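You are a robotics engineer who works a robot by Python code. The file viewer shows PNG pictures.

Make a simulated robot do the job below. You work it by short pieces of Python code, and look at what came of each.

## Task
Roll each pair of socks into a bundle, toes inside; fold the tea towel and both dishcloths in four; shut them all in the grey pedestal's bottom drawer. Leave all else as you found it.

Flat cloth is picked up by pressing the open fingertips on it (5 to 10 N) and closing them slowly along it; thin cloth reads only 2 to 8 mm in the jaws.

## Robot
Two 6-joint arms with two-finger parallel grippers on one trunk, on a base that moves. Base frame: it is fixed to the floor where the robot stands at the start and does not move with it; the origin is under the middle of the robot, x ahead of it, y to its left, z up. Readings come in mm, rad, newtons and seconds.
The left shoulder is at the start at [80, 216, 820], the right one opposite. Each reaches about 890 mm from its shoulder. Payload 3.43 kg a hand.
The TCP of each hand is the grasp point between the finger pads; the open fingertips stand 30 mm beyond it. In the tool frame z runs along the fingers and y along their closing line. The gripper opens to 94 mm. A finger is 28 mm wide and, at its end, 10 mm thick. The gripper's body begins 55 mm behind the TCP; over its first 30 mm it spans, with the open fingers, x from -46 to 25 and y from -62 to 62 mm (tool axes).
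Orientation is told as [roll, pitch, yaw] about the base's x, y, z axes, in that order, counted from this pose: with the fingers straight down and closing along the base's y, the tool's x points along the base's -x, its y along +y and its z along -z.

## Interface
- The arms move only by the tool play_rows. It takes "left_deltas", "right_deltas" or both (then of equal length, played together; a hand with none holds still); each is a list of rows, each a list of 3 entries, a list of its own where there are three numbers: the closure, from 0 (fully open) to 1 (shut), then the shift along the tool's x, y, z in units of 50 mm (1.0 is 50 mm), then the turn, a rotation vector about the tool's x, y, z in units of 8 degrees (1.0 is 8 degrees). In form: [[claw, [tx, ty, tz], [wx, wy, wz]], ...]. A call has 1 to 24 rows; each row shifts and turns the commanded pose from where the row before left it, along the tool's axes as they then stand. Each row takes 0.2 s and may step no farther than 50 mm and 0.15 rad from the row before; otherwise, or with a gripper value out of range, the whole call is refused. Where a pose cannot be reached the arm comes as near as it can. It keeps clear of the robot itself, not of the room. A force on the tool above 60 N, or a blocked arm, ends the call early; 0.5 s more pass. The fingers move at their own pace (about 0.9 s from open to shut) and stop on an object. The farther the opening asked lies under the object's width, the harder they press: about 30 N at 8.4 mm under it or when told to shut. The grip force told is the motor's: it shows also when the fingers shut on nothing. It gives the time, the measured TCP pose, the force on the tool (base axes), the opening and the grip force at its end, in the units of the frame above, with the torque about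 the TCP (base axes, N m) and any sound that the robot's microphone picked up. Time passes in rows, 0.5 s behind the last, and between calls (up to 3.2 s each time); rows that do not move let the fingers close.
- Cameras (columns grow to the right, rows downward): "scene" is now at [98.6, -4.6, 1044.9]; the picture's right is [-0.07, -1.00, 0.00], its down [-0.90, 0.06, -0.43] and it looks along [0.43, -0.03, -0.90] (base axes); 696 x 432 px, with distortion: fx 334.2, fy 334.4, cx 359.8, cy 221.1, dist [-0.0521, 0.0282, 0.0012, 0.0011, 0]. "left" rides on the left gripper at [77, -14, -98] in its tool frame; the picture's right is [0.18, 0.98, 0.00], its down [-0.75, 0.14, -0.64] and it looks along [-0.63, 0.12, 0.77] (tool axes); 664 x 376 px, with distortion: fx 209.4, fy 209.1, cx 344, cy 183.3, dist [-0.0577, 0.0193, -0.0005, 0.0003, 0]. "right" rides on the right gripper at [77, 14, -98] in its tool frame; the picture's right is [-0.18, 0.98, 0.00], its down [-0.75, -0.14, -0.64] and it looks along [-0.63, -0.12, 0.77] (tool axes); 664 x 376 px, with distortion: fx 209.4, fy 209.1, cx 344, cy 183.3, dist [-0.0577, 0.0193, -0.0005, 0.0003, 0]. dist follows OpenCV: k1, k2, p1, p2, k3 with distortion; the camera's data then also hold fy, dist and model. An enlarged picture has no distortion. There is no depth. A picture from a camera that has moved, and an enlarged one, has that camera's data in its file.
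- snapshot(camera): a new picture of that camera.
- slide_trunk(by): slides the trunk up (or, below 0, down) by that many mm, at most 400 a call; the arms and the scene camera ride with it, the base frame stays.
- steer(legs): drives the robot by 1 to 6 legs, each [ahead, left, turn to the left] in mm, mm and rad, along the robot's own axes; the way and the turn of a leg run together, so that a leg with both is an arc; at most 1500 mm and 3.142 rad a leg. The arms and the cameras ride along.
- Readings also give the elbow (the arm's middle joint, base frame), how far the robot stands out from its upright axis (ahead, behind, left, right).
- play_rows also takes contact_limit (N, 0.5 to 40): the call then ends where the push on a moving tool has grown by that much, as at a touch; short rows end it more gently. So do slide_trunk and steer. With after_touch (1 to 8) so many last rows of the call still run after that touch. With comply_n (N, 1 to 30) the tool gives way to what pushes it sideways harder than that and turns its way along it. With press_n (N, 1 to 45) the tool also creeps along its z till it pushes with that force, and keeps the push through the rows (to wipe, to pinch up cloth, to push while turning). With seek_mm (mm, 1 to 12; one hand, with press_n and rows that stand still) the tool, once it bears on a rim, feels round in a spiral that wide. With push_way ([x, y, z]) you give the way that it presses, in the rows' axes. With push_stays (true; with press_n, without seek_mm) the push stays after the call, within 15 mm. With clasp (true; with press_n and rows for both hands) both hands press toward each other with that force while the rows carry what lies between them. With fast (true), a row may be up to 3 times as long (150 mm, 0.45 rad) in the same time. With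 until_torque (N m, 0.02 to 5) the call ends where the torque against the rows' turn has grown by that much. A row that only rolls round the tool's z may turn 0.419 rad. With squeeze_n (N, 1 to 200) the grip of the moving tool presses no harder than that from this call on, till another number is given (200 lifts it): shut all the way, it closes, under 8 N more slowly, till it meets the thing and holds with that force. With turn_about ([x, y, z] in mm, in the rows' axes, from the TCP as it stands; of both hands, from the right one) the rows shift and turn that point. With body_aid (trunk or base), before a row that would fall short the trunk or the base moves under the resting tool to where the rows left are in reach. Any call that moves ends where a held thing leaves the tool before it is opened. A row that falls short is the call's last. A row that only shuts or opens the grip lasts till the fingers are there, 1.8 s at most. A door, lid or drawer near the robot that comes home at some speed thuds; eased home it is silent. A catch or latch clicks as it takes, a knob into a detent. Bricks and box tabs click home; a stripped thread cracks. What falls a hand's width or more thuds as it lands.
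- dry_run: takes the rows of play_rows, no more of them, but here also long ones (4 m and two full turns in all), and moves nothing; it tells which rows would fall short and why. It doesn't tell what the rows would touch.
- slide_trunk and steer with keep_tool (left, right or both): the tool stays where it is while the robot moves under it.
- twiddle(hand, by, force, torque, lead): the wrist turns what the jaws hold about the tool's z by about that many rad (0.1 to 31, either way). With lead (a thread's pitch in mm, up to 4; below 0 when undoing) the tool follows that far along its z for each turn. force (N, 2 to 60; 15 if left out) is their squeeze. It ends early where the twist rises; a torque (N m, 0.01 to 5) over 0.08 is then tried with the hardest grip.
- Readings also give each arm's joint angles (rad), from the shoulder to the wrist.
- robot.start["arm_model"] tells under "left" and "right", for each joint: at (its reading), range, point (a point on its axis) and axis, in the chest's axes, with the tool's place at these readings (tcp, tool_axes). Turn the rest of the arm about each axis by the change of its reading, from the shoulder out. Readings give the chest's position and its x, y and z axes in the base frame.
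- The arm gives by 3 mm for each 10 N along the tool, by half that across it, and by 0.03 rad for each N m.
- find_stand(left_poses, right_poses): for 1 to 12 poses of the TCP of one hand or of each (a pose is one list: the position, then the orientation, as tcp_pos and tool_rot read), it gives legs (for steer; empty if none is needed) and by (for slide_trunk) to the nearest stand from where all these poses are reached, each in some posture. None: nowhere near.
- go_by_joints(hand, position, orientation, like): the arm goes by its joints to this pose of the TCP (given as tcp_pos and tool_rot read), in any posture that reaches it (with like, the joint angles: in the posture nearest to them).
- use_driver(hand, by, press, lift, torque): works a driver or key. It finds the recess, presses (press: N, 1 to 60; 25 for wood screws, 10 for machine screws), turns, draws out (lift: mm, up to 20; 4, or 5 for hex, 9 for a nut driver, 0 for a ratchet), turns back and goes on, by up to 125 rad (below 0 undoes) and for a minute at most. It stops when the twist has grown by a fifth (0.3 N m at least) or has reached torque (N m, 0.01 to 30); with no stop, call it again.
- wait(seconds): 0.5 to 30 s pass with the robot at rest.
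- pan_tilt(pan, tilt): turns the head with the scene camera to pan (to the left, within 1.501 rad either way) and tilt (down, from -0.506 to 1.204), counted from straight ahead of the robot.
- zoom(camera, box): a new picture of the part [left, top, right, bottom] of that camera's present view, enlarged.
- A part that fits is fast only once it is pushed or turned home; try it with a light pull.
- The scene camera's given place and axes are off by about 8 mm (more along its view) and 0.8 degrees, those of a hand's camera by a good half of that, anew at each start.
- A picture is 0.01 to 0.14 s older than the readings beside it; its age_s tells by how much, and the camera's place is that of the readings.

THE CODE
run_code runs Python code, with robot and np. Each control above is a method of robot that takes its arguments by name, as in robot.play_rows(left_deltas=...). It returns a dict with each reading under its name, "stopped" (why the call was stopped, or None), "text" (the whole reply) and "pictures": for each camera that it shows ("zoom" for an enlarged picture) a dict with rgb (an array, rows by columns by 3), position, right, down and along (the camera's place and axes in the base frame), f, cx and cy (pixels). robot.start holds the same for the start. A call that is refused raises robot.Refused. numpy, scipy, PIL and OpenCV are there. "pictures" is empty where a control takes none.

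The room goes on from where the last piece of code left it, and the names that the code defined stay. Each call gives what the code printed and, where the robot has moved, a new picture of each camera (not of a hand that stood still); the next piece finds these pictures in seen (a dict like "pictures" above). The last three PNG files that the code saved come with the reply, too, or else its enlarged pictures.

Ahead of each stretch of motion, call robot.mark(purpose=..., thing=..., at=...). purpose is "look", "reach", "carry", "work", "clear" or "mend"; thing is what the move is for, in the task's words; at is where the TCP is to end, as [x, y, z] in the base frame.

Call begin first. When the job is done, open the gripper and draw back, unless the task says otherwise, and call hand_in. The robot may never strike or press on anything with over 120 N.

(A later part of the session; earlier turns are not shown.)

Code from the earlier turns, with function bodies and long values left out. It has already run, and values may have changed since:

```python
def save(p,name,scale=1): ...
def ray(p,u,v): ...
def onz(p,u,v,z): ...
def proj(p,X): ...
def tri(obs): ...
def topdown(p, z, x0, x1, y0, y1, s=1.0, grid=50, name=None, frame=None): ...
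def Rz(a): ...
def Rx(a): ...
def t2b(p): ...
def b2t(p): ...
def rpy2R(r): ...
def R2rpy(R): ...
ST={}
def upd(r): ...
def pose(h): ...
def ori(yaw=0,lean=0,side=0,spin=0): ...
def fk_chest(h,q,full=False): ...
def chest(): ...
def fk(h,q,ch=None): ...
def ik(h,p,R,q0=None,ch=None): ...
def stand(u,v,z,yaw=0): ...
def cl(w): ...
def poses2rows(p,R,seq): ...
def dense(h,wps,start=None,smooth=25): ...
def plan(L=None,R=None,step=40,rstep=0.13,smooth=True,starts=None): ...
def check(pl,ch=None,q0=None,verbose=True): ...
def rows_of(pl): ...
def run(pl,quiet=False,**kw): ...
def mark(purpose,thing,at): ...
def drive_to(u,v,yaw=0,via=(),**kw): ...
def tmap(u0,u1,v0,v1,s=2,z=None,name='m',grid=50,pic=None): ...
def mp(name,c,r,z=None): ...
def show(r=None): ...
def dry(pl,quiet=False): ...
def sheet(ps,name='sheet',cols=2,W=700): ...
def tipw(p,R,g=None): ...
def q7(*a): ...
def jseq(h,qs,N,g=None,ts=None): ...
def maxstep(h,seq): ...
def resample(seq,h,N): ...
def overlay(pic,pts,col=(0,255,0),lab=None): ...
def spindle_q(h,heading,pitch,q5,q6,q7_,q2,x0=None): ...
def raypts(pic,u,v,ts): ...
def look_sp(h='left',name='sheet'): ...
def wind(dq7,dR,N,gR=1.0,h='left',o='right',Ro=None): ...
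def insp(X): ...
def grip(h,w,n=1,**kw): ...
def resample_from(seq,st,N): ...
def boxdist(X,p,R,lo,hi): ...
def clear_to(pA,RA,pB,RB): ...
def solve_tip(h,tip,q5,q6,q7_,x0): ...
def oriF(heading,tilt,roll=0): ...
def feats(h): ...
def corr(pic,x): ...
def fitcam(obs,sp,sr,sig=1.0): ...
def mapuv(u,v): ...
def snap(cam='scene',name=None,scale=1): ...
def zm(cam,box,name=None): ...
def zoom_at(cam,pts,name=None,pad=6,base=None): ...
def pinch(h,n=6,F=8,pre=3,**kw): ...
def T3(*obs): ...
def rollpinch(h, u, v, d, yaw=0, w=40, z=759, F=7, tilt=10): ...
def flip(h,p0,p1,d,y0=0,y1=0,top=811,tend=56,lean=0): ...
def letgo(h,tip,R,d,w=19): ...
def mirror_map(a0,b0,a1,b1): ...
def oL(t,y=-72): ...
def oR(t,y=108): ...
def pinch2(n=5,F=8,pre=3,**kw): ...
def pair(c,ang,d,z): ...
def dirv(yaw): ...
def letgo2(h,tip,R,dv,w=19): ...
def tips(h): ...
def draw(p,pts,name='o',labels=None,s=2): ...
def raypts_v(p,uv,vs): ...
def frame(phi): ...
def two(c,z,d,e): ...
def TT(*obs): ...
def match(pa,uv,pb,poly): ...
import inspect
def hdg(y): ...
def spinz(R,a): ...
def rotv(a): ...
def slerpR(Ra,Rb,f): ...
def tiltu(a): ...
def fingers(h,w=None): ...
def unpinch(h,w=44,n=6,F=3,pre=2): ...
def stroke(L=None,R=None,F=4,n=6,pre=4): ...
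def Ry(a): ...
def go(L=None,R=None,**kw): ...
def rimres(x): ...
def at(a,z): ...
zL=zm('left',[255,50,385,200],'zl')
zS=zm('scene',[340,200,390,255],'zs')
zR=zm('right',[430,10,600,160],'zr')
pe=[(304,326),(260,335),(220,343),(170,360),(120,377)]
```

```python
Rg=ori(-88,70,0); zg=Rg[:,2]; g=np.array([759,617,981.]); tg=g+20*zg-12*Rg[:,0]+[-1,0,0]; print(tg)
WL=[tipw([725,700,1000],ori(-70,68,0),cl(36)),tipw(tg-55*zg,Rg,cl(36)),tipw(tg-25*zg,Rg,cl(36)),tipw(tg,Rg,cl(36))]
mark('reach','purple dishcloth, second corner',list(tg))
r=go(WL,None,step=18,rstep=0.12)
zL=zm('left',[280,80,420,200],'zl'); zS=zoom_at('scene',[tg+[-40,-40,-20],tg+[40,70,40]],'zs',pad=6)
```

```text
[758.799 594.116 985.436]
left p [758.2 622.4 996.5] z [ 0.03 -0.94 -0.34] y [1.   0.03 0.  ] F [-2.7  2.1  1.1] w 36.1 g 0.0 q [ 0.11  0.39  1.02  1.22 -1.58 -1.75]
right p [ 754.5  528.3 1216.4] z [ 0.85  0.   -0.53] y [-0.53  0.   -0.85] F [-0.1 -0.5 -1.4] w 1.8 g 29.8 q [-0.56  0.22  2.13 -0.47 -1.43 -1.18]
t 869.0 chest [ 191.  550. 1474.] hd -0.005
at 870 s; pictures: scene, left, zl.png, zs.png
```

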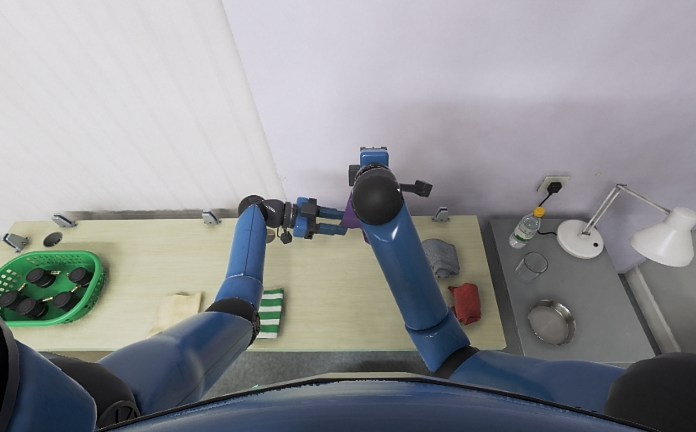

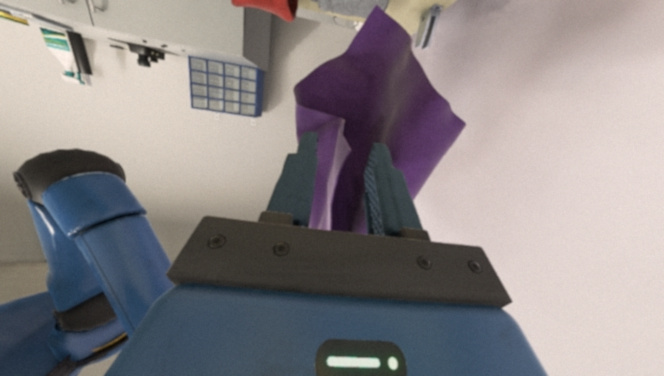

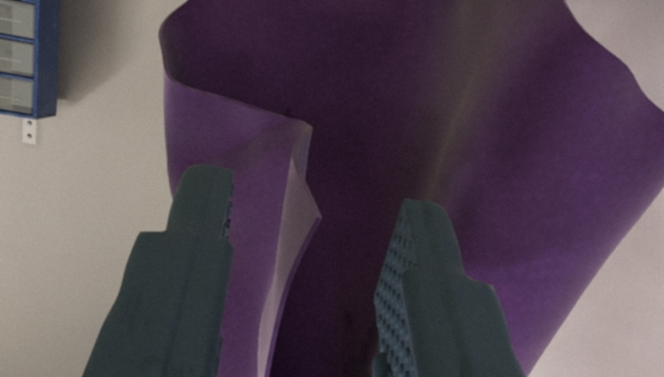

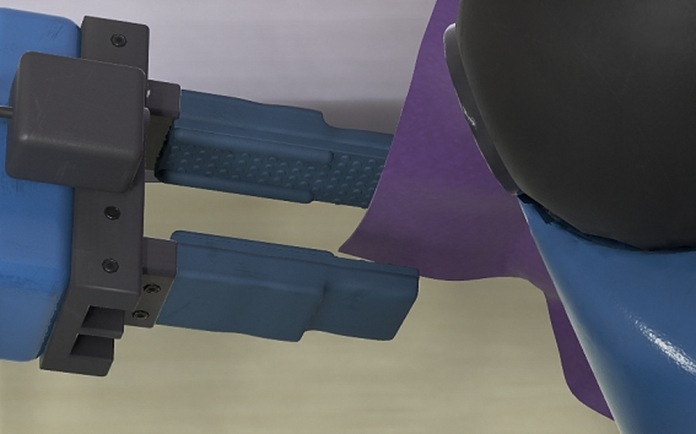

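```python
grip('left',0)
RL0=pose('left')[1]; RR0=pose('right')[1]
RL1=ori(-90,0,32); RR1=ori(90,0,-32)
WL=[];WR=[]
for f,c,a,d,du in [(0.33,(775,561,1080),139,225,-0.07),(0.66,(785,560,1062),114,226,-0.03),(1,(797,560,1040),90,227,0)]:
    e=np.array([du,np.sin(np.radians(a)),np.cos(np.radians(a))]); e/=np.linalg.norm(e); c=np.array(c,float)
    WL.append(tipw(c+e*d/2,slerpR(RL0,RL1,f),1.0)); WR.append(tipw(c-e*d/2,slerpR(RR0,RR1,f),1.0))
pl=plan(WL,WR,22,0.11,True); t=dry(pl,True); print(t); check(pl)
if 'short' not in t and ST['left_grip_width']>0.6:
    mark('work','purple dishcloth, spread by two corners',list(WL[-1][0]))
    r=go(WL,WR,step=22,rstep=0.11)
    zS=zm('scene',[290,175,440,265],'zs'); zL=zm('left',[220,35,400,230],'zl'); zR=zm('right',[300,10,480,210],'zr')
```

```text
left w 1.9 g 29.8
every row is in reach
left 13 rows; max err 0.0 at 0 min [-0.22  0.21  1.14 -0.12 -1.57 -1.7 ] max [ 0.11  0.36  1.84  1.13 -1.5  -1.37] end [-0.22  0.21  1.84 -0.12 -1.5  -1.37]
right 13 rows; max err 0.0 at 0 min [-0.54  0.2   1.81 -0.43 -1.52 -1.33] max [-0.28  0.23  2.13 -0.14 -1.45 -1.2 ] end [-0.28  0.23  1.81 -0.14 -1.5  -1.33]
left p [ 781.   673.8 1065.3] z [ 0.53  0.   -0.85] y [0.85 0.01 0.53] F [-0.7  1.2  0.2] w 1.9 g 30.0 q [-0.22  0.21  1.84 -0.12 -1.5  -1.36]
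right p [ 781.5  445.6 1065.9] z [ 0.53 -0.   -0.85] y [-0.85  0.   -0.53] F [-1.  -0.8 -0.1] w 1.8 g 30.2 q [-0.28  0.23  1.81 -0.14 -1.5  -1.33]
t 874.6 chest [ 191.  550. 1474.] hd -0.005
at 875 s; pictures: scene, right, left, zs.png, zl.png, zr.png
```

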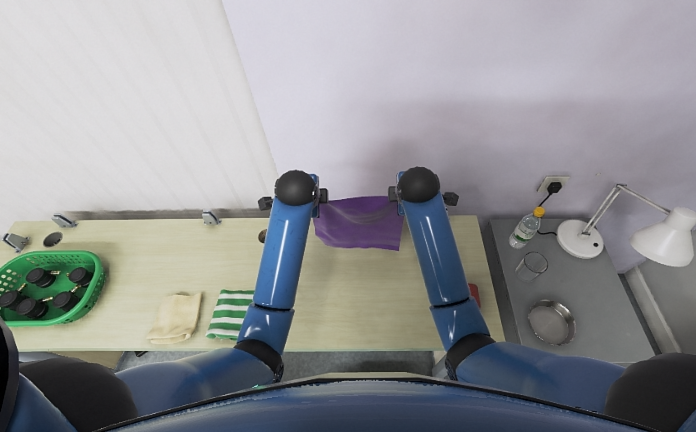

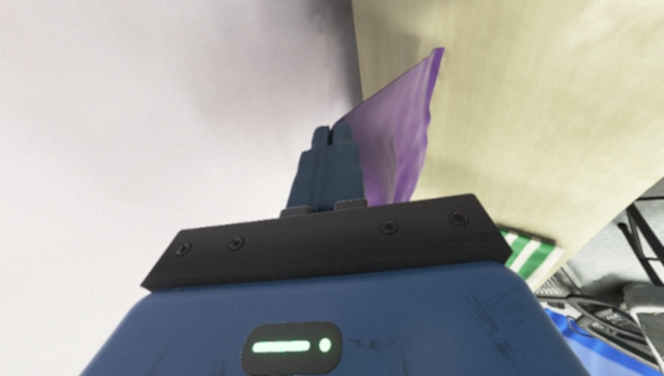

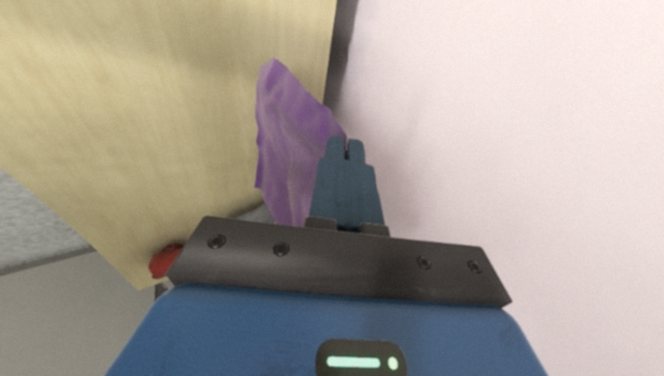

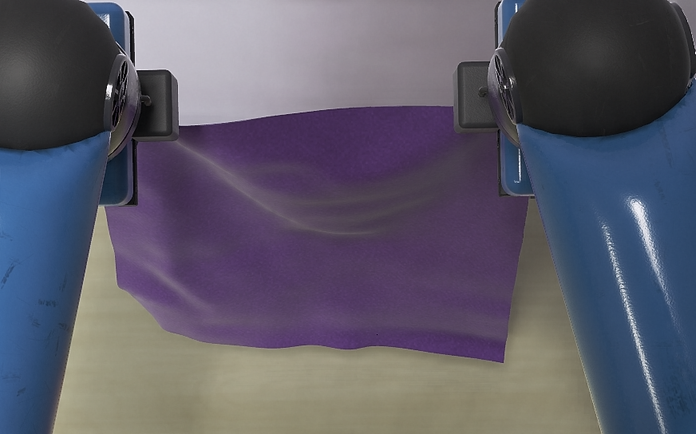

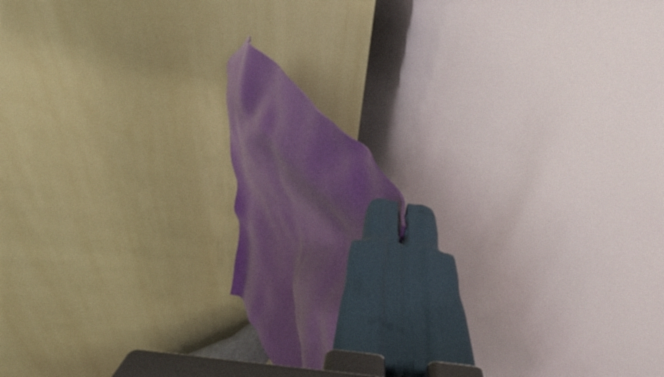

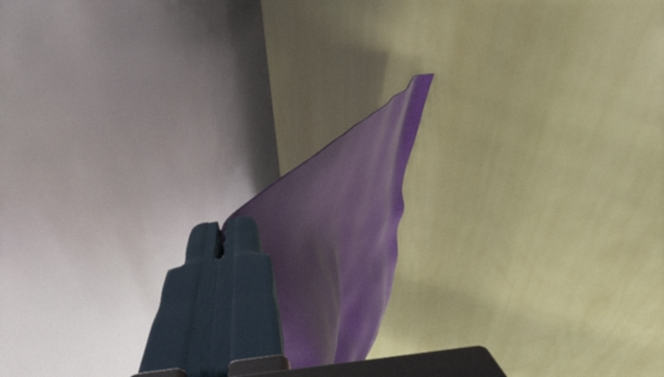

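```python
print(TT((zS,504,362),(zR,433,73)),TT((zS,506,340),(zR,414,76)),TT((zS,118,288),(zL,250,38)),TT((zS,165,330),(zL,229,62)),tips('left'),tips('right'))
```

```text
(array([780.171, 439.616, 787.934]), 1.5) (array([790.719, 438.222, 799.509]), 1.4) (array([800.828, 696.042, 854.272]), 3.4) (array([798.953, 670.195, 801.935]), 2.6) [ 796.951  673.864 1039.866] [ 797.41   445.559 1040.466]
at 875 s; pictures: none, as the robot has not moved
```

```python
ll=255; ue=815; vc=560
WL=[];WR=[]
for a,b,t,d in [(-0.15,1.08,36,231),(-0.10,0.99,35,233),(0.08,0.945,34,234),(0.32,0.81,34,235),(0.58,0.59,35,235),(0.81,0.36,36,235),(0.955,0.17,38,235),(0.995,0.06,40,235)]:
    c=np.array([ue-ll*a,vc,750+ll*b])
    WL.append(tipw(c+[0,d/2,0],ori(-90,0,t),1.0)); WR.append(tipw(c-[0,d/2,0],ori(90,0,-t),1.0))
pl=plan(WL,WR,26,0.11,True); t=dry(pl,True); print(t); check(pl)
if 'short' not in t:
    mark('work','purple dishcloth, lay flat',list(WL[-1][0]))
    r=go(WL,WR,step=26,rstep=0.11)
    pS=snap('scene'); zS=zoom_at('scene',[[520,390,750],[860,730,750],[520,730,750],[860,390,750]],'zs',pad=4,base=pS)
    tmap(520,860,390,730,2,pic=zS,name='m')
```

```text
every row is in reach
left 18 rows; max err 0.0 at 17 min [-0.56 -0.39  1.48 -0.68 -1.42 -1.37] max [-0.2   0.27  1.86 -0.12 -0.58 -0.53] end [-0.56 -0.39  1.48 -0.68 -0.58 -0.53]
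right 18 rows; max err 0.0 at 17 min [-0.67 -0.36  1.46 -0.71 -1.41 -1.33] max [-0.25  0.29  1.83 -0.14 -0.65 -0.43] end [-0.67 -0.35  1.46 -0.71 -0.65 -0.43]
left p [541.8 679.1 789.2] z [ 0.64  0.   -0.77] y [ 0.77 -0.    0.64] F [-0.4 -0.6  2.1] w 1.9 g 29.9 q [-0.55 -0.39  1.48 -0.66 -0.58 -0.55]
right p [541.1 441.9 788.7] z [ 0.64 -0.   -0.77] y [-0.77 -0.01 -0.64] F [-1.7 -1.  -0.1] w 1.8 g 30.4 q [-0.66 -0.35  1.46 -0.7  -0.65 -0.45]
t 880.3 chest [ 191.  550. 1474.] hd -0.005
at 880 s; pictures: scene, right, left, zs.png, m.png
```

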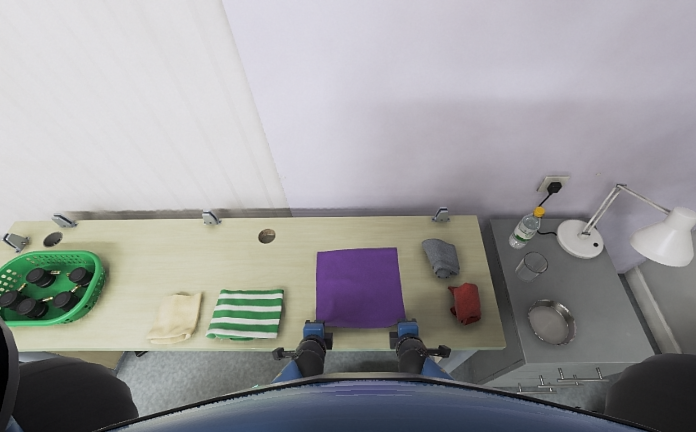

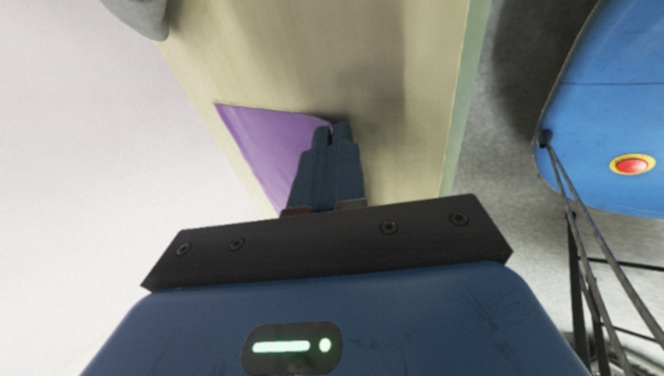

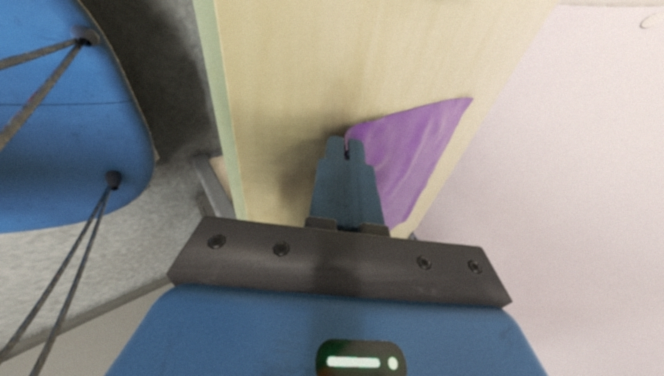

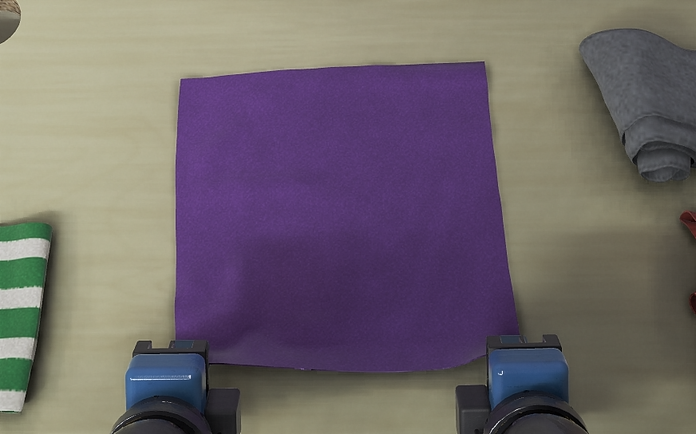

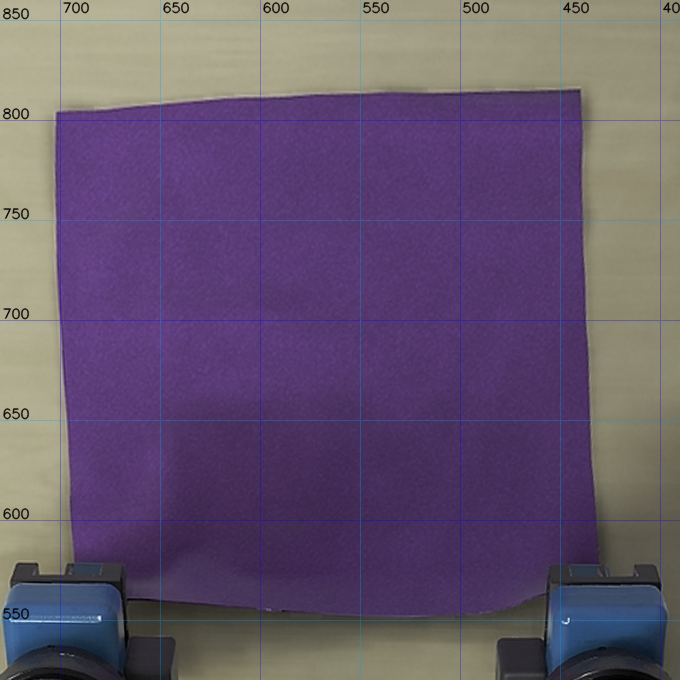

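```python
mark('work','purple dishcloth, first fold',[802,454,788])
r=upd(robot.slide_trunk(by=-180,keep_tool='both')); print(r['stopped'],tips('left'),tips('right'))
WL=[];WR=[]
for u,z,t,dv,du in [(578,802,36,1,0),(618,838,28,3,2),(680,853,18,6,5),(737,832,6,9,8),(776,792,-5,11,9)]:
    WL.append(tipw([u-du,560+dv+117.5,z-3],ori(-90,0,t),1.0)); WR.append(tipw([u+du,560+dv-117.5,z+3],ori(90,0,-t),1.0))
pl=plan(WL,WR,22,0.11,True); t=dry(pl,True); print(t); check(pl)
if 'short' not in t:
    r=go(WL,WR,step=22,rstep=0.11)
    zR=zm('right',[230,30,520,200],'zr'); zL=zm('left',[170,40,460,210],'zl')
```

```text
None [561.388 679.336 766.758] [560.754 441.77  766.159]
every row is in reach
left 14 rows; max err 0.0 at 0 min [-0.51 -0.51  1.3  -0.34 -1.91 -1.42] max [-0.14  0.49  2.28  0.01 -1.14 -1.01] end [-0.14  0.49  1.3   0.01 -1.87 -1.42]
right 14 rows; max err 0.0 at 13 min [-0.62 -0.47  1.16 -0.39 -1.9  -1.35] max [-0.23  0.58  2.26  0.02 -1.2  -0.92] end [-0.23  0.58  1.16  0.02 -1.83 -1.35]
left p [769.7 688.1 818.4] z [-0.08 -0.   -1.  ] y [ 1.   -0.01 -0.08] F [ 1.2  2.7 -0.8] w 1.9 g 29.8 q [-0.14  0.48  1.3   0.01 -1.87 -1.42]
right p [788.7 453.2 824.6] z [-0.08  0.   -1.  ] y [-1.    0.    0.08] F [-0.6  0.6 -0.2] w 1.8 g 30.3 q [-0.23  0.58  1.16  0.02 -1.82 -1.35]
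t 887.4 chest [ 191.  550. 1295.] hd -0.005
at 888 s; pictures: scene, right, left, zr.png, zl.png
```

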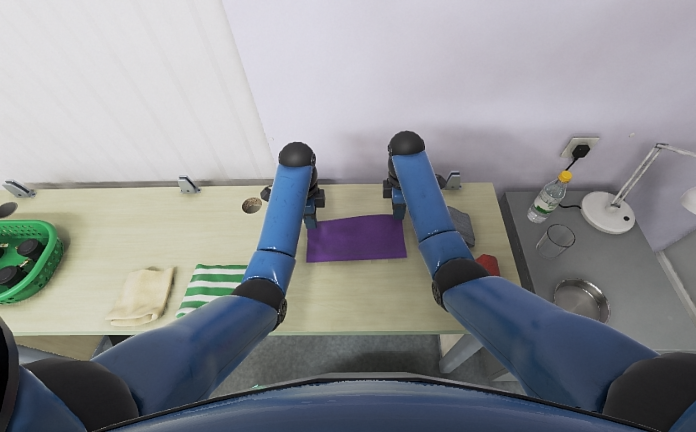

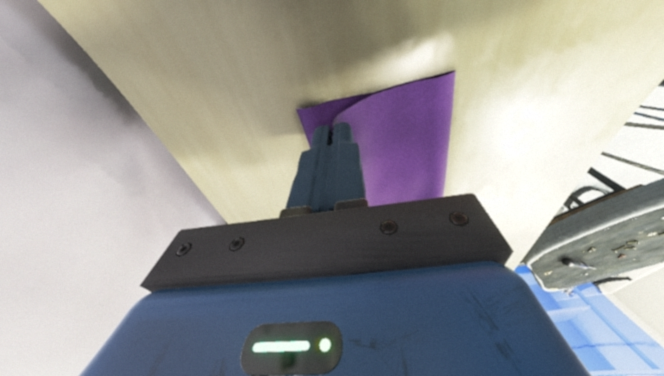

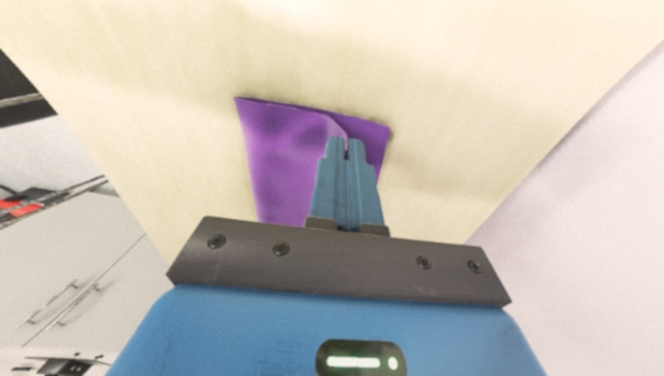

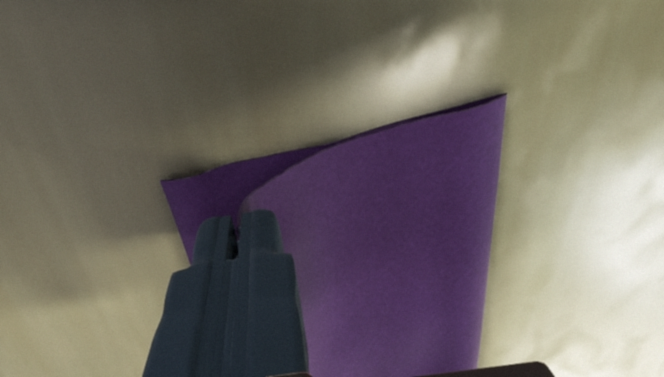

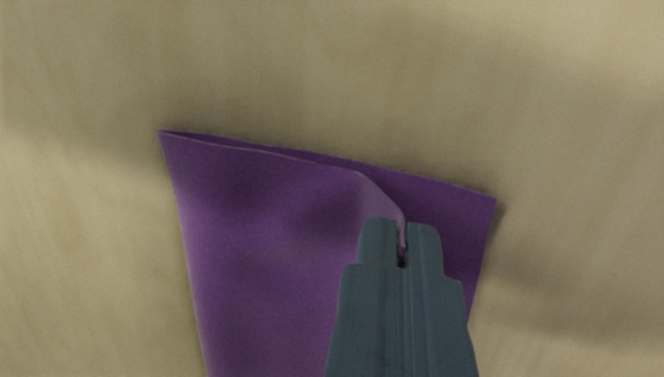

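```python
A=b2t(onz(zL,497,198,752)); Bc=b2t(onz(zR,161,181,753)); print(A,Bc)
for h,z_,q in (('left',zL,(404,250)),('right',zR,(237,231))):
    o,d=ray(z_,*q); o=b2t(o); d=b2t(d); p,R=pose(h); t=p+30*R[:,2]
    s=-(o-t)@R[:,1]/(d@R[:,1]); print(h,(R.T@(o+s*d-t)).round(1))
print('fold ends',b2t(onz(zL,160,131,754)),b2t(onz(zR,506,94,754)))
```

```text
[800.306 699.982 752.   ] [813.313 439.771 753.   ]
left [ 10.1   0.  -11.5]
right [11.3  0.  -9.2]
fold ends [674.408 699.535 754.   ] [686.089 436.866 754.   ]
at 888 s; pictures: none, as the robot has not moved
```

```python
RL=ori(-90,0,-13); RR_=ori(90,0,13)
tL=np.array([783,689,758.5]); tR=np.array([801,452.5,758.5])
r=go([tipw([779,688.5,772],ori(-90,0,-10),1.0),tipw(tL,RL,1.0)],[tipw([797,453,774],ori(90,0,10),1.0),tipw(tR,RR_,1.0)],step=12,quiet=True)
mark('clear','purple dishcloth',[795,420,860])
WL=[tipw(tL+[0,0,1],RL,cl(14)),tipw(tL+[0,0,3],RL,cl(26)),tipw(tL+[0,0,5],RL,cl(30)),tipw(tL+[1,0,14],RL,cl(30)),tipw(tL+[2,0,32],ori(-90,0,-10),cl(30)),tipw(tL+[-5,30,66],ori(-85,0,0),cl(30))]
WR=[tipw(tR+[0,0,1],RR_,cl(14)),tipw(tR+[0,0,3],RR_,cl(26)),tipw(tR+[0,0,5],RR_,cl(30)),tipw(tR+[1,0,14],RR_,cl(30)),tipw(tR+[2,0,32],ori(90,0,10),cl(30)),tipw(tR+[-5,-30,70],ori(85,0,0),cl(30))]
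r=go(WL,WR,step=20,rstep=0.12,smooth=False,quiet=True)
pS=snap('scene'); zS=zoom_at('scene',[[640,400,750],[850,730,750],[640,730,750],[850,400,750]],'zs',pad=4,base=pS)
tmap(640,860,400,730,2.5,pic=zS,name='m')
```

```text
at 890 s; pictures: scene, right, left, zs.png, m.png
```

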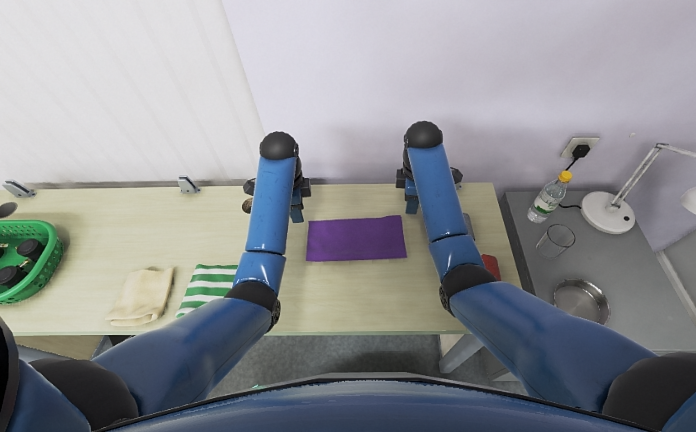

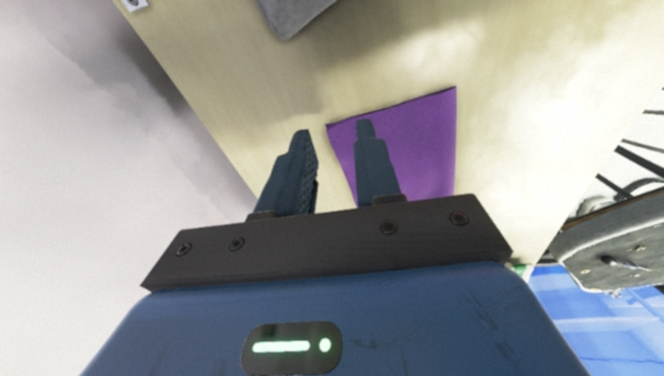

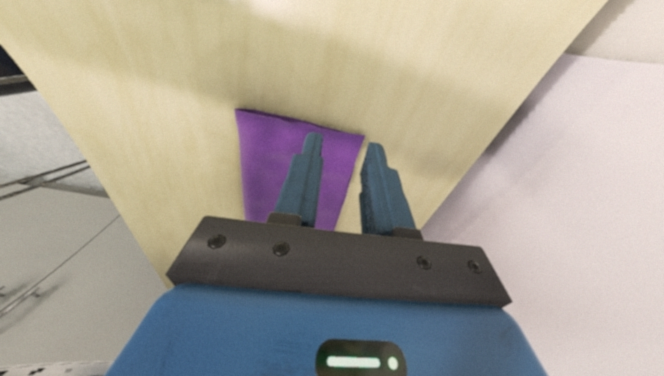

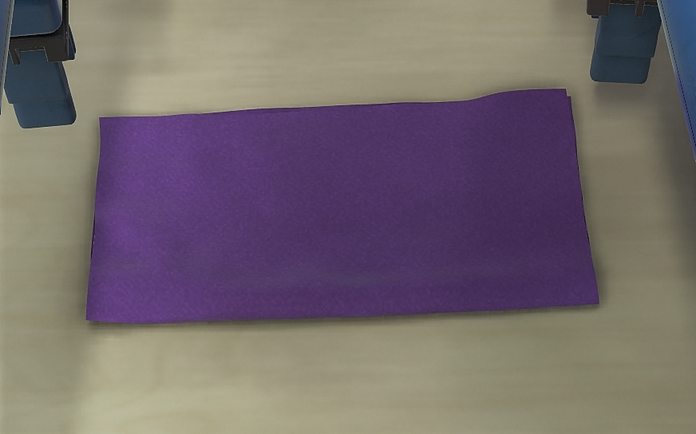

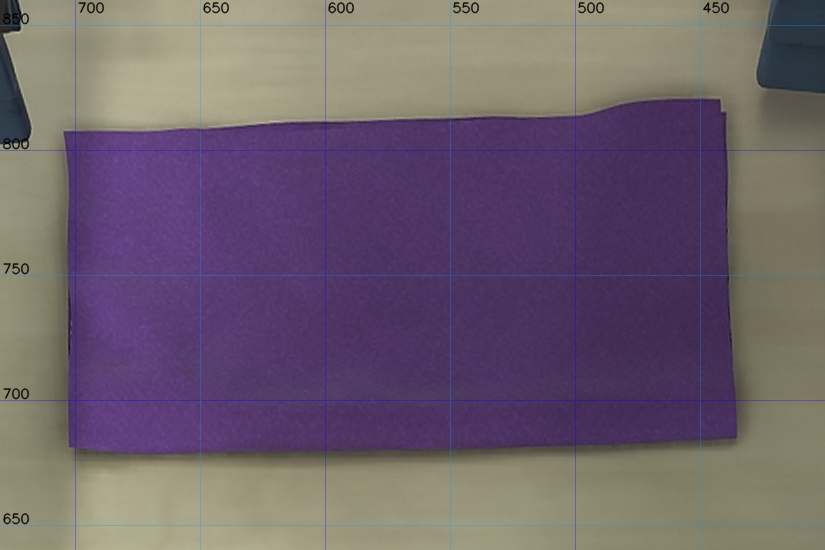

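```python
Rp=ori(1.5,0,0)
WL=[tipw([770,670,826],ori(-55,0,0),cl(45)),tipw([754,605,815],ori(-18,0,0),cl(56)),tipw([746,571,785],Rp,cl(56)),tipw([746,570,755],Rp,cl(56))]
WR=[tipw([770,380,850],ori(68,6,-4),cl(30)),tipw([730,340,872],ori(48,14,-6),cl(30)),tipw([690,310,885],ori(26,24,-4),cl(30)),tipw([660,290,890],ori(8,30,0),cl(30))]
mark('reach','purple dishcloth, centre line',[746,570,784])
r=go(WL,WR,step=26,rstep=0.14,quiet=True)
mark('work','purple dishcloth, second fold',[746,570,930])
pinch('left',n=9,F=8)
zL=zm('left',[230,0,460,190],'zl')
for h in ('left','right'):
    m=robot.start['arm_model'][h]; print(h,[ (j['range']) for j in (m['joints'] if 'joints' in m else m)] if isinstance(m,(list,)) or 'joints' in m else m.keys())
print({k:v for k,v in ST.items() if 'stand' in k or 'out' in k or 'foot' in k or 'extent' in k}); print(list(ST.keys()))
```

```text
pinch left [746.5 569.9 782.2] w 3.3 g 13.8 F [1.2 1.2 8.2] 
left dict_keys(['at', 'range', 'point', 'axis', 'slides', 'tcp', 'tool_axes'])
right dict_keys(['at', 'range', 'point', 'axis', 'slides', 'tcp', 'tool_axes'])
{'stands out': [600.0, 380.0, 360.0, 350.0], 'left hand out of reach, approached as far as the arm can': 'row 1', "left joints allow a turn about the tool's z of": [3.316, -2.443], "right joints allow a turn about the tool's z of": [3.142, -2.618]}
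['stopped', 't', 'left_tcp_pos', 'left_tool_rot', 'left_ft_force', 'left_wrist_torque', 'left_grip_width', 'left_finger_force', 'left_joint angles', 'left_elbow', 'right_tcp_pos', 'right_tool_rot', 'right_ft_force', 'right_wrist_torque', 'right_grip_width', 'right_finger_force', 'right_joint angles', 'right_elbow', 'trunk travel left (down, up)', 'robot x, y, heading', 'stands out', 'chest position', 'chest axes', 'head pan, tilt', 'arm_model', 'left hand out of reach, approached as far as the arm can', "left joints allow a turn about the tool's z of", "right joints allow a turn about the tool's z of", 'left_mean force', 'right_mean force', 'stopped in row 12 (right hand)', 'stopped in row 4 (left hand)']
at 902 s; pictures: scene, right, left, zl.png
```

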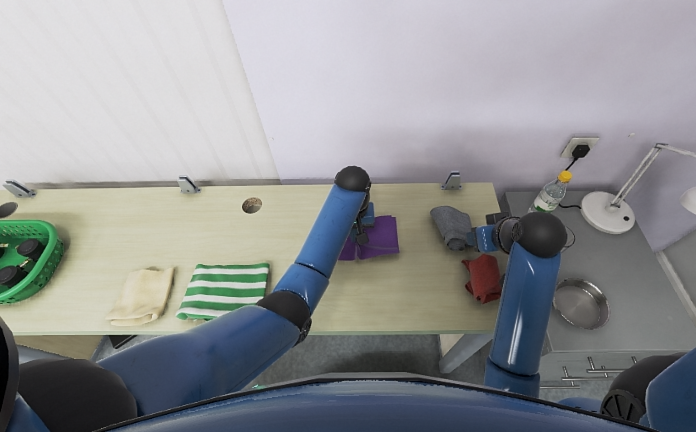

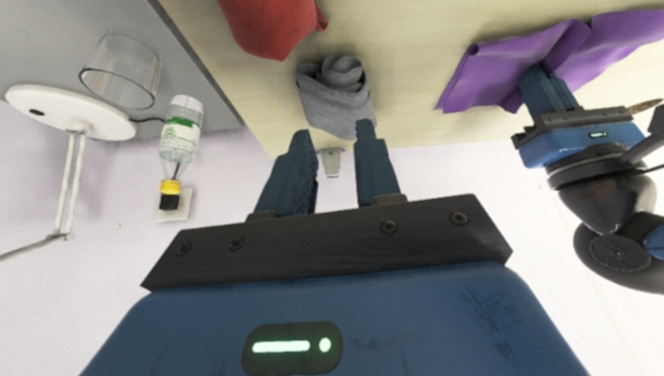

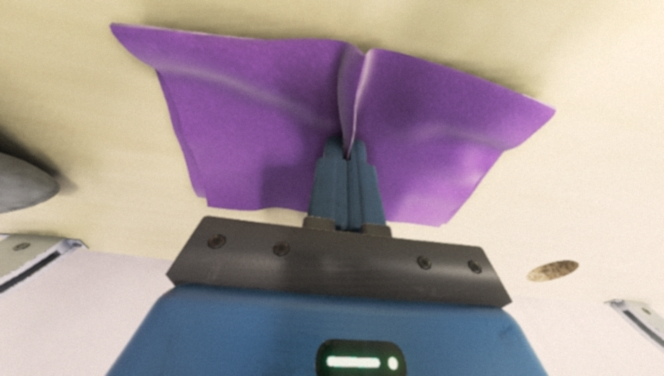

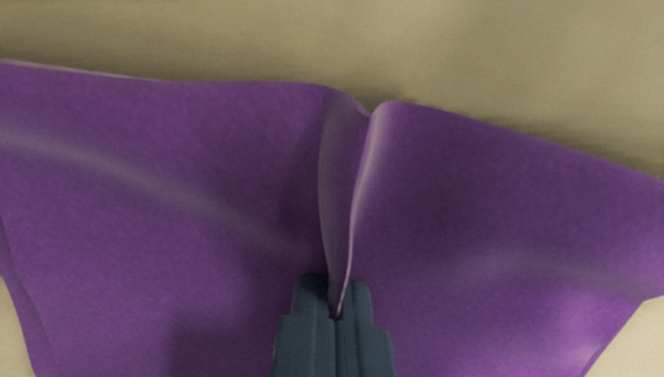

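```python
print(robot.start['arm_model']['left']['range'],robot.start['arm_model']['right']['range'])
r=upd(robot.slide_trunk(by=150)); print(tips('left'),ST['left_grip_width'],ST['left_finger_force'])
pR=snap('right'); zR=zoom_at('right',[[660,490,750],[840,650,750],[660,570,930],[840,570,930],[840,490,750]],'zr',pad=8,base=pR)
zL=zm('left',[260,0,440,230],'zl'); zS=zoom_at('scene',[[660,480,750],[850,660,900],[660,660,750],[850,480,900]],'zs',pad=4)
```

```text
[[-1.8675, 1.8675], [-1.15192, 2.16421], [0.0, 0.0], [0.03491, 2.56563], [-2.86234, 2.86234], [-2.00713, 2.00713], [-3.00197, 3.00197]] [[-1.8675, 1.8675], [-1.15192, 2.16421], [0.0, 0.0], [0.03491, 2.56563], [-2.86234, 2.86234], [-2.00713, 2.00713], [-3.00197, 3.00197]]
[745.94  569.442 898.   ] 3.3 13.7
at 906 s; pictures: scene, right, left, zr.png, zl.png, zs.png
```

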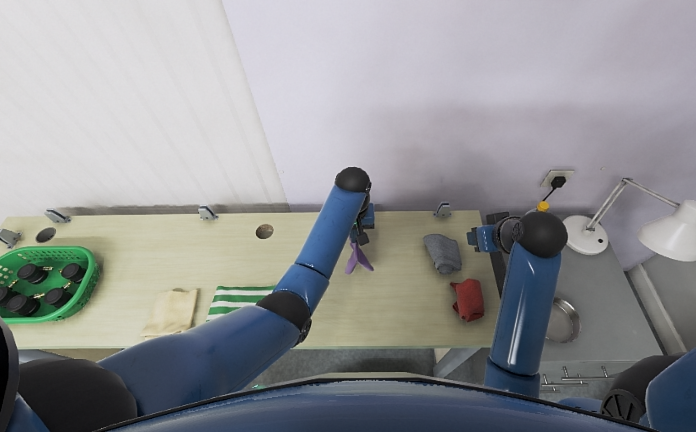

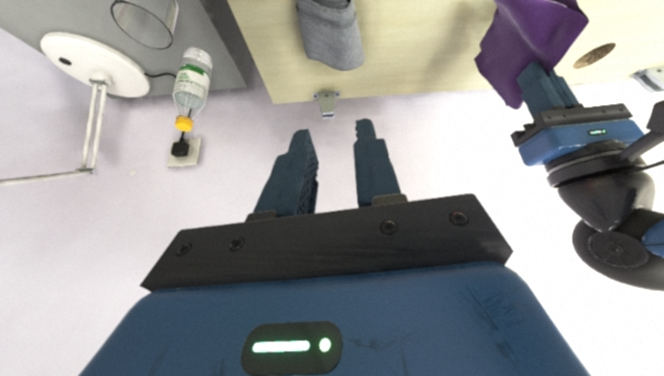

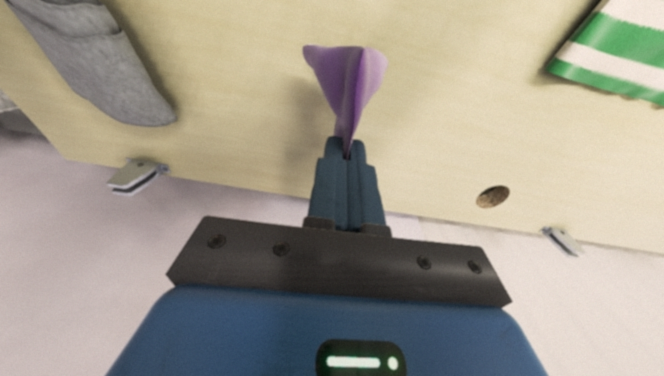

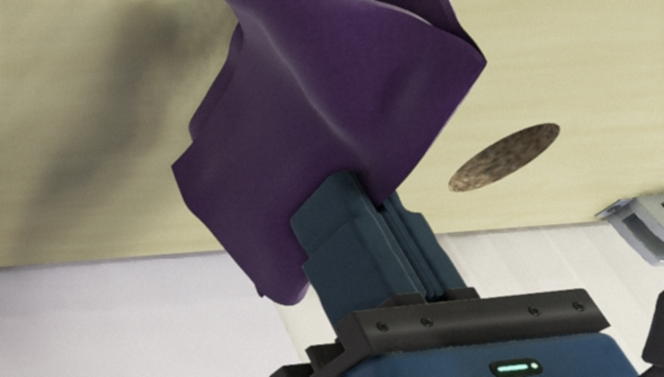

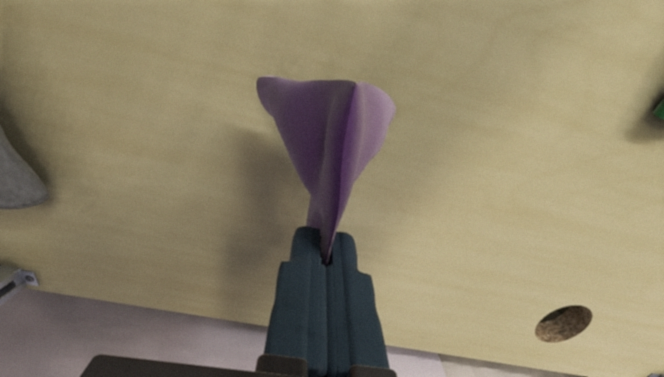

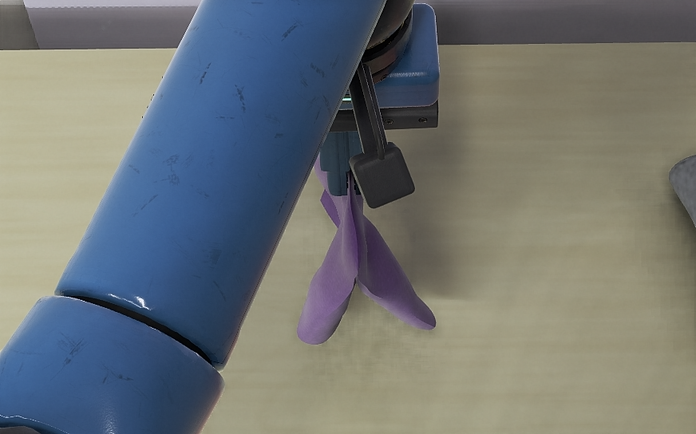

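```python
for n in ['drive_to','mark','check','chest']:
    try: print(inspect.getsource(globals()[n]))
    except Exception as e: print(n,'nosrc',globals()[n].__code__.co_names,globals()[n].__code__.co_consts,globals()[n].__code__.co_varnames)
print(ST['robot x, y, heading'],ST['stands out'])
r=upd(robot.pan_tilt(pan=-1.25,tilt=1.0)); pS=snap('scene','s',2)
```

```text
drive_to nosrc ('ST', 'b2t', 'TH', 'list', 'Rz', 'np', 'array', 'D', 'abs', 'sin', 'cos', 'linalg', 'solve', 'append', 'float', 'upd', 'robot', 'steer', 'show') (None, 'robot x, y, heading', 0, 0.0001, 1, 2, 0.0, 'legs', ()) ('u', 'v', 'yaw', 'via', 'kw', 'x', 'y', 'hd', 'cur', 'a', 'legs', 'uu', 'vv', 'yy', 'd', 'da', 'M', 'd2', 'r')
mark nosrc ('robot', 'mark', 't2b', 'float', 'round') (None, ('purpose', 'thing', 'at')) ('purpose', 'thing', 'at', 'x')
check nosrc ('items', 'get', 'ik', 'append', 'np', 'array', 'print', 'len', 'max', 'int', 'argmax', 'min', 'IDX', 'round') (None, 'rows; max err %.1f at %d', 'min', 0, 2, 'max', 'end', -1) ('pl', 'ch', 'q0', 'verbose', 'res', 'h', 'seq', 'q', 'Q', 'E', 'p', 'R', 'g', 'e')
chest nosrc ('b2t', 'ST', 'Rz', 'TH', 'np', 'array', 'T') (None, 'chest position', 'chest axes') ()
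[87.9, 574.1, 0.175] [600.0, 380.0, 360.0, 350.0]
at 907 s; pictures: scene, s.png
```

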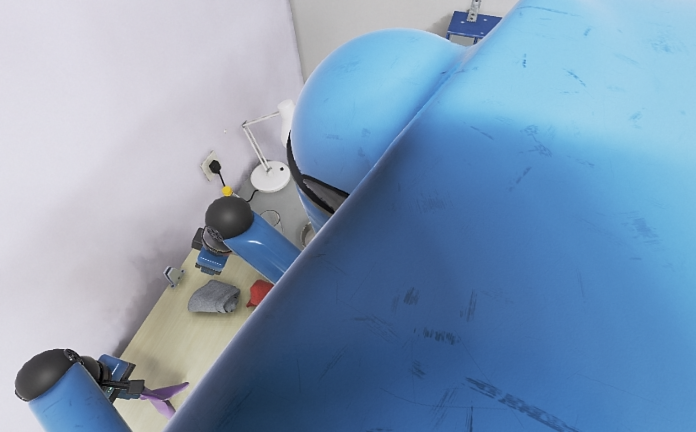

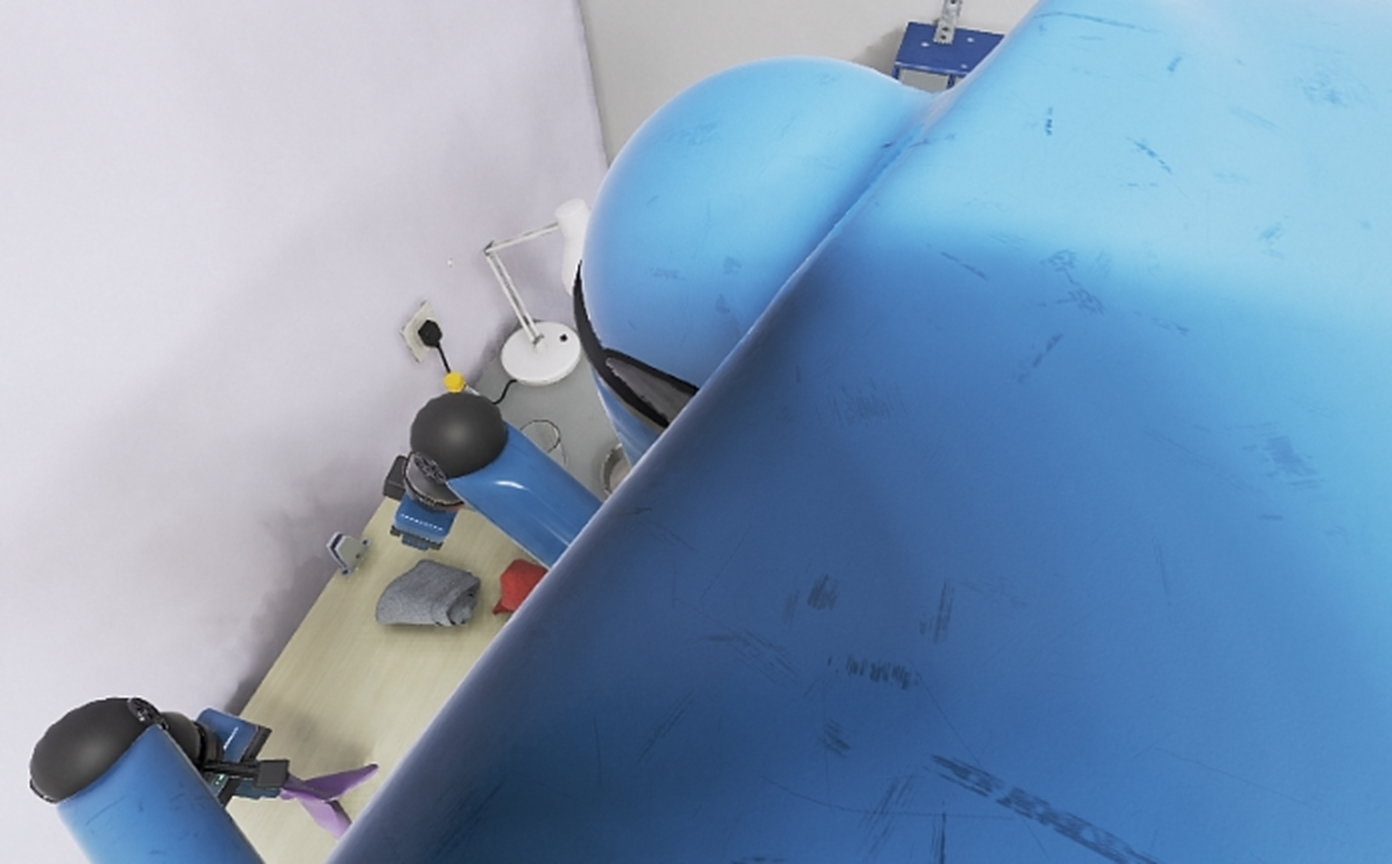

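```python
r=upd(robot.pan_tilt(pan=0.0,tilt=1.0))
mark('carry','purple dishcloth, folded',[300,-100,960])
r=go([tipw([690,650,915],ori(1,0,0),1.0),tipw([640,740,922],ori(0,0,0),1.0)],[tipw([620,295,985],ori(4,32,0),cl(30)),tipw([585,310,950],ori(0,36,0),cl(30))],step=26,quiet=True)
print(ST['stands out'])
drive_to(90,345,-90,via=[(130,450,-25)])
print(ST['stopped'],ST['stands out'])
```

```text
[490.0, 380.0, 360.0, 350.0]
left p [ 288.4 -101.   951.5] z [ 0. -0. -1.] y [1.   0.02 0.  ] F [1.4 0.  0.7] w 3.3 g 13.9 q [-0.06  0.05  1.86 -0.   -1.92  0.07]
right p [-142.5  -35.8  975. ] z [ 0.01 -0.58 -0.81] y [1.   0.02 0.  ] F [-0.6 -0.5  0.3] w 29.8 g 0.1 q [ 0.13 -0.49  2.29  0.09 -1.18 -0.14]
t 916.2 chest [  91.  345. 1444.] hd -1.562
None [490.0, 410.0, 370.0, 370.0]
at 916 s; pictures: scene, right, left
```

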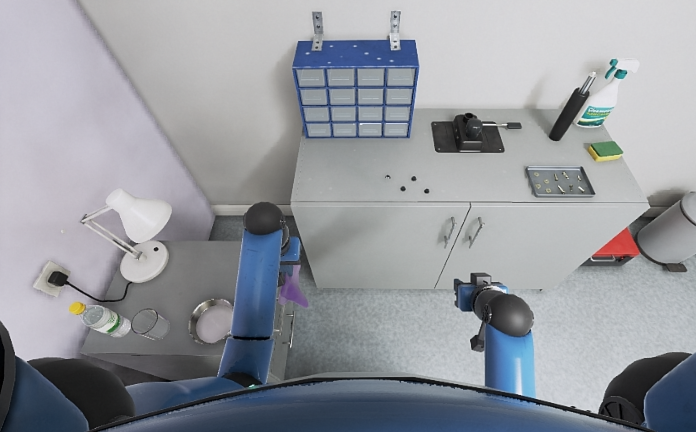

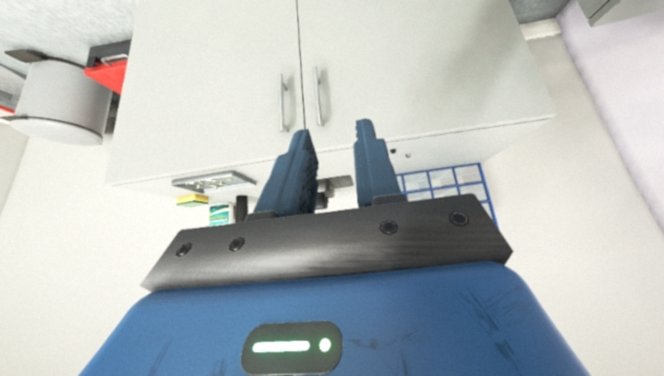

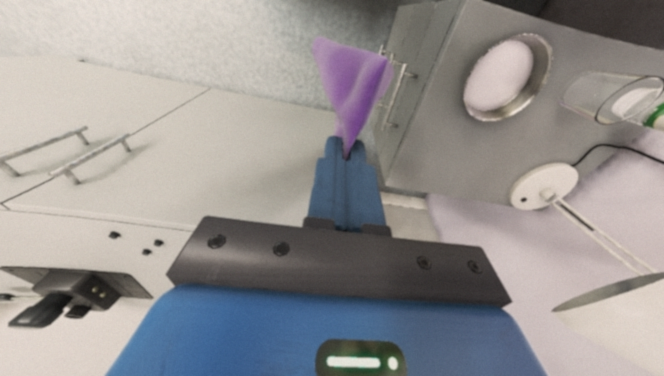

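```python
pS=snap('scene'); pL=snap('left'); pR=snap('right')
print('cab floor',[b2t(onz(pS,*q,0)).round() for q in [(318,288),(440,289),(545,290)]])
print('cab corner',TT((pS,291,203),(pR,556,116)),TT((pS,649,202),(pR,107,185)),'handle',TT((pS,446,246),(pR,319,67)))
zL=zm('left',[365,0,470,150],'zl'); zS=zm('scene',[260,280,330,380],'zs')
c0,Rc=chest()
def chk(h,W,z,q0=None):
    pl=plan(W if h=='left' else None,W if h=='right' else None,40,0.14,True)
    return check(pl,ch=(np.array([c0[0],c0[1],z]),Rc))
for z in (830,790,750):
    for tau in (50,65):
        for u in (430,250,100):
            p,R,_=tipw([u,-165,165],ori(-90,0,tau)); q,e=ik('right',p,R,None,(np.array([c0[0],c0[1],z]),Rc)) if False else (None,None)
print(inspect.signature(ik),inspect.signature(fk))
```

```text
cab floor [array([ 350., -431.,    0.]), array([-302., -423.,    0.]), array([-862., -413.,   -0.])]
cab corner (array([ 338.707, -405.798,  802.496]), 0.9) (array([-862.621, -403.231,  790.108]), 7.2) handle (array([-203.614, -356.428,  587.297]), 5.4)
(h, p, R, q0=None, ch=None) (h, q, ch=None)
at 919 s; pictures: zl.png, zs.png
```

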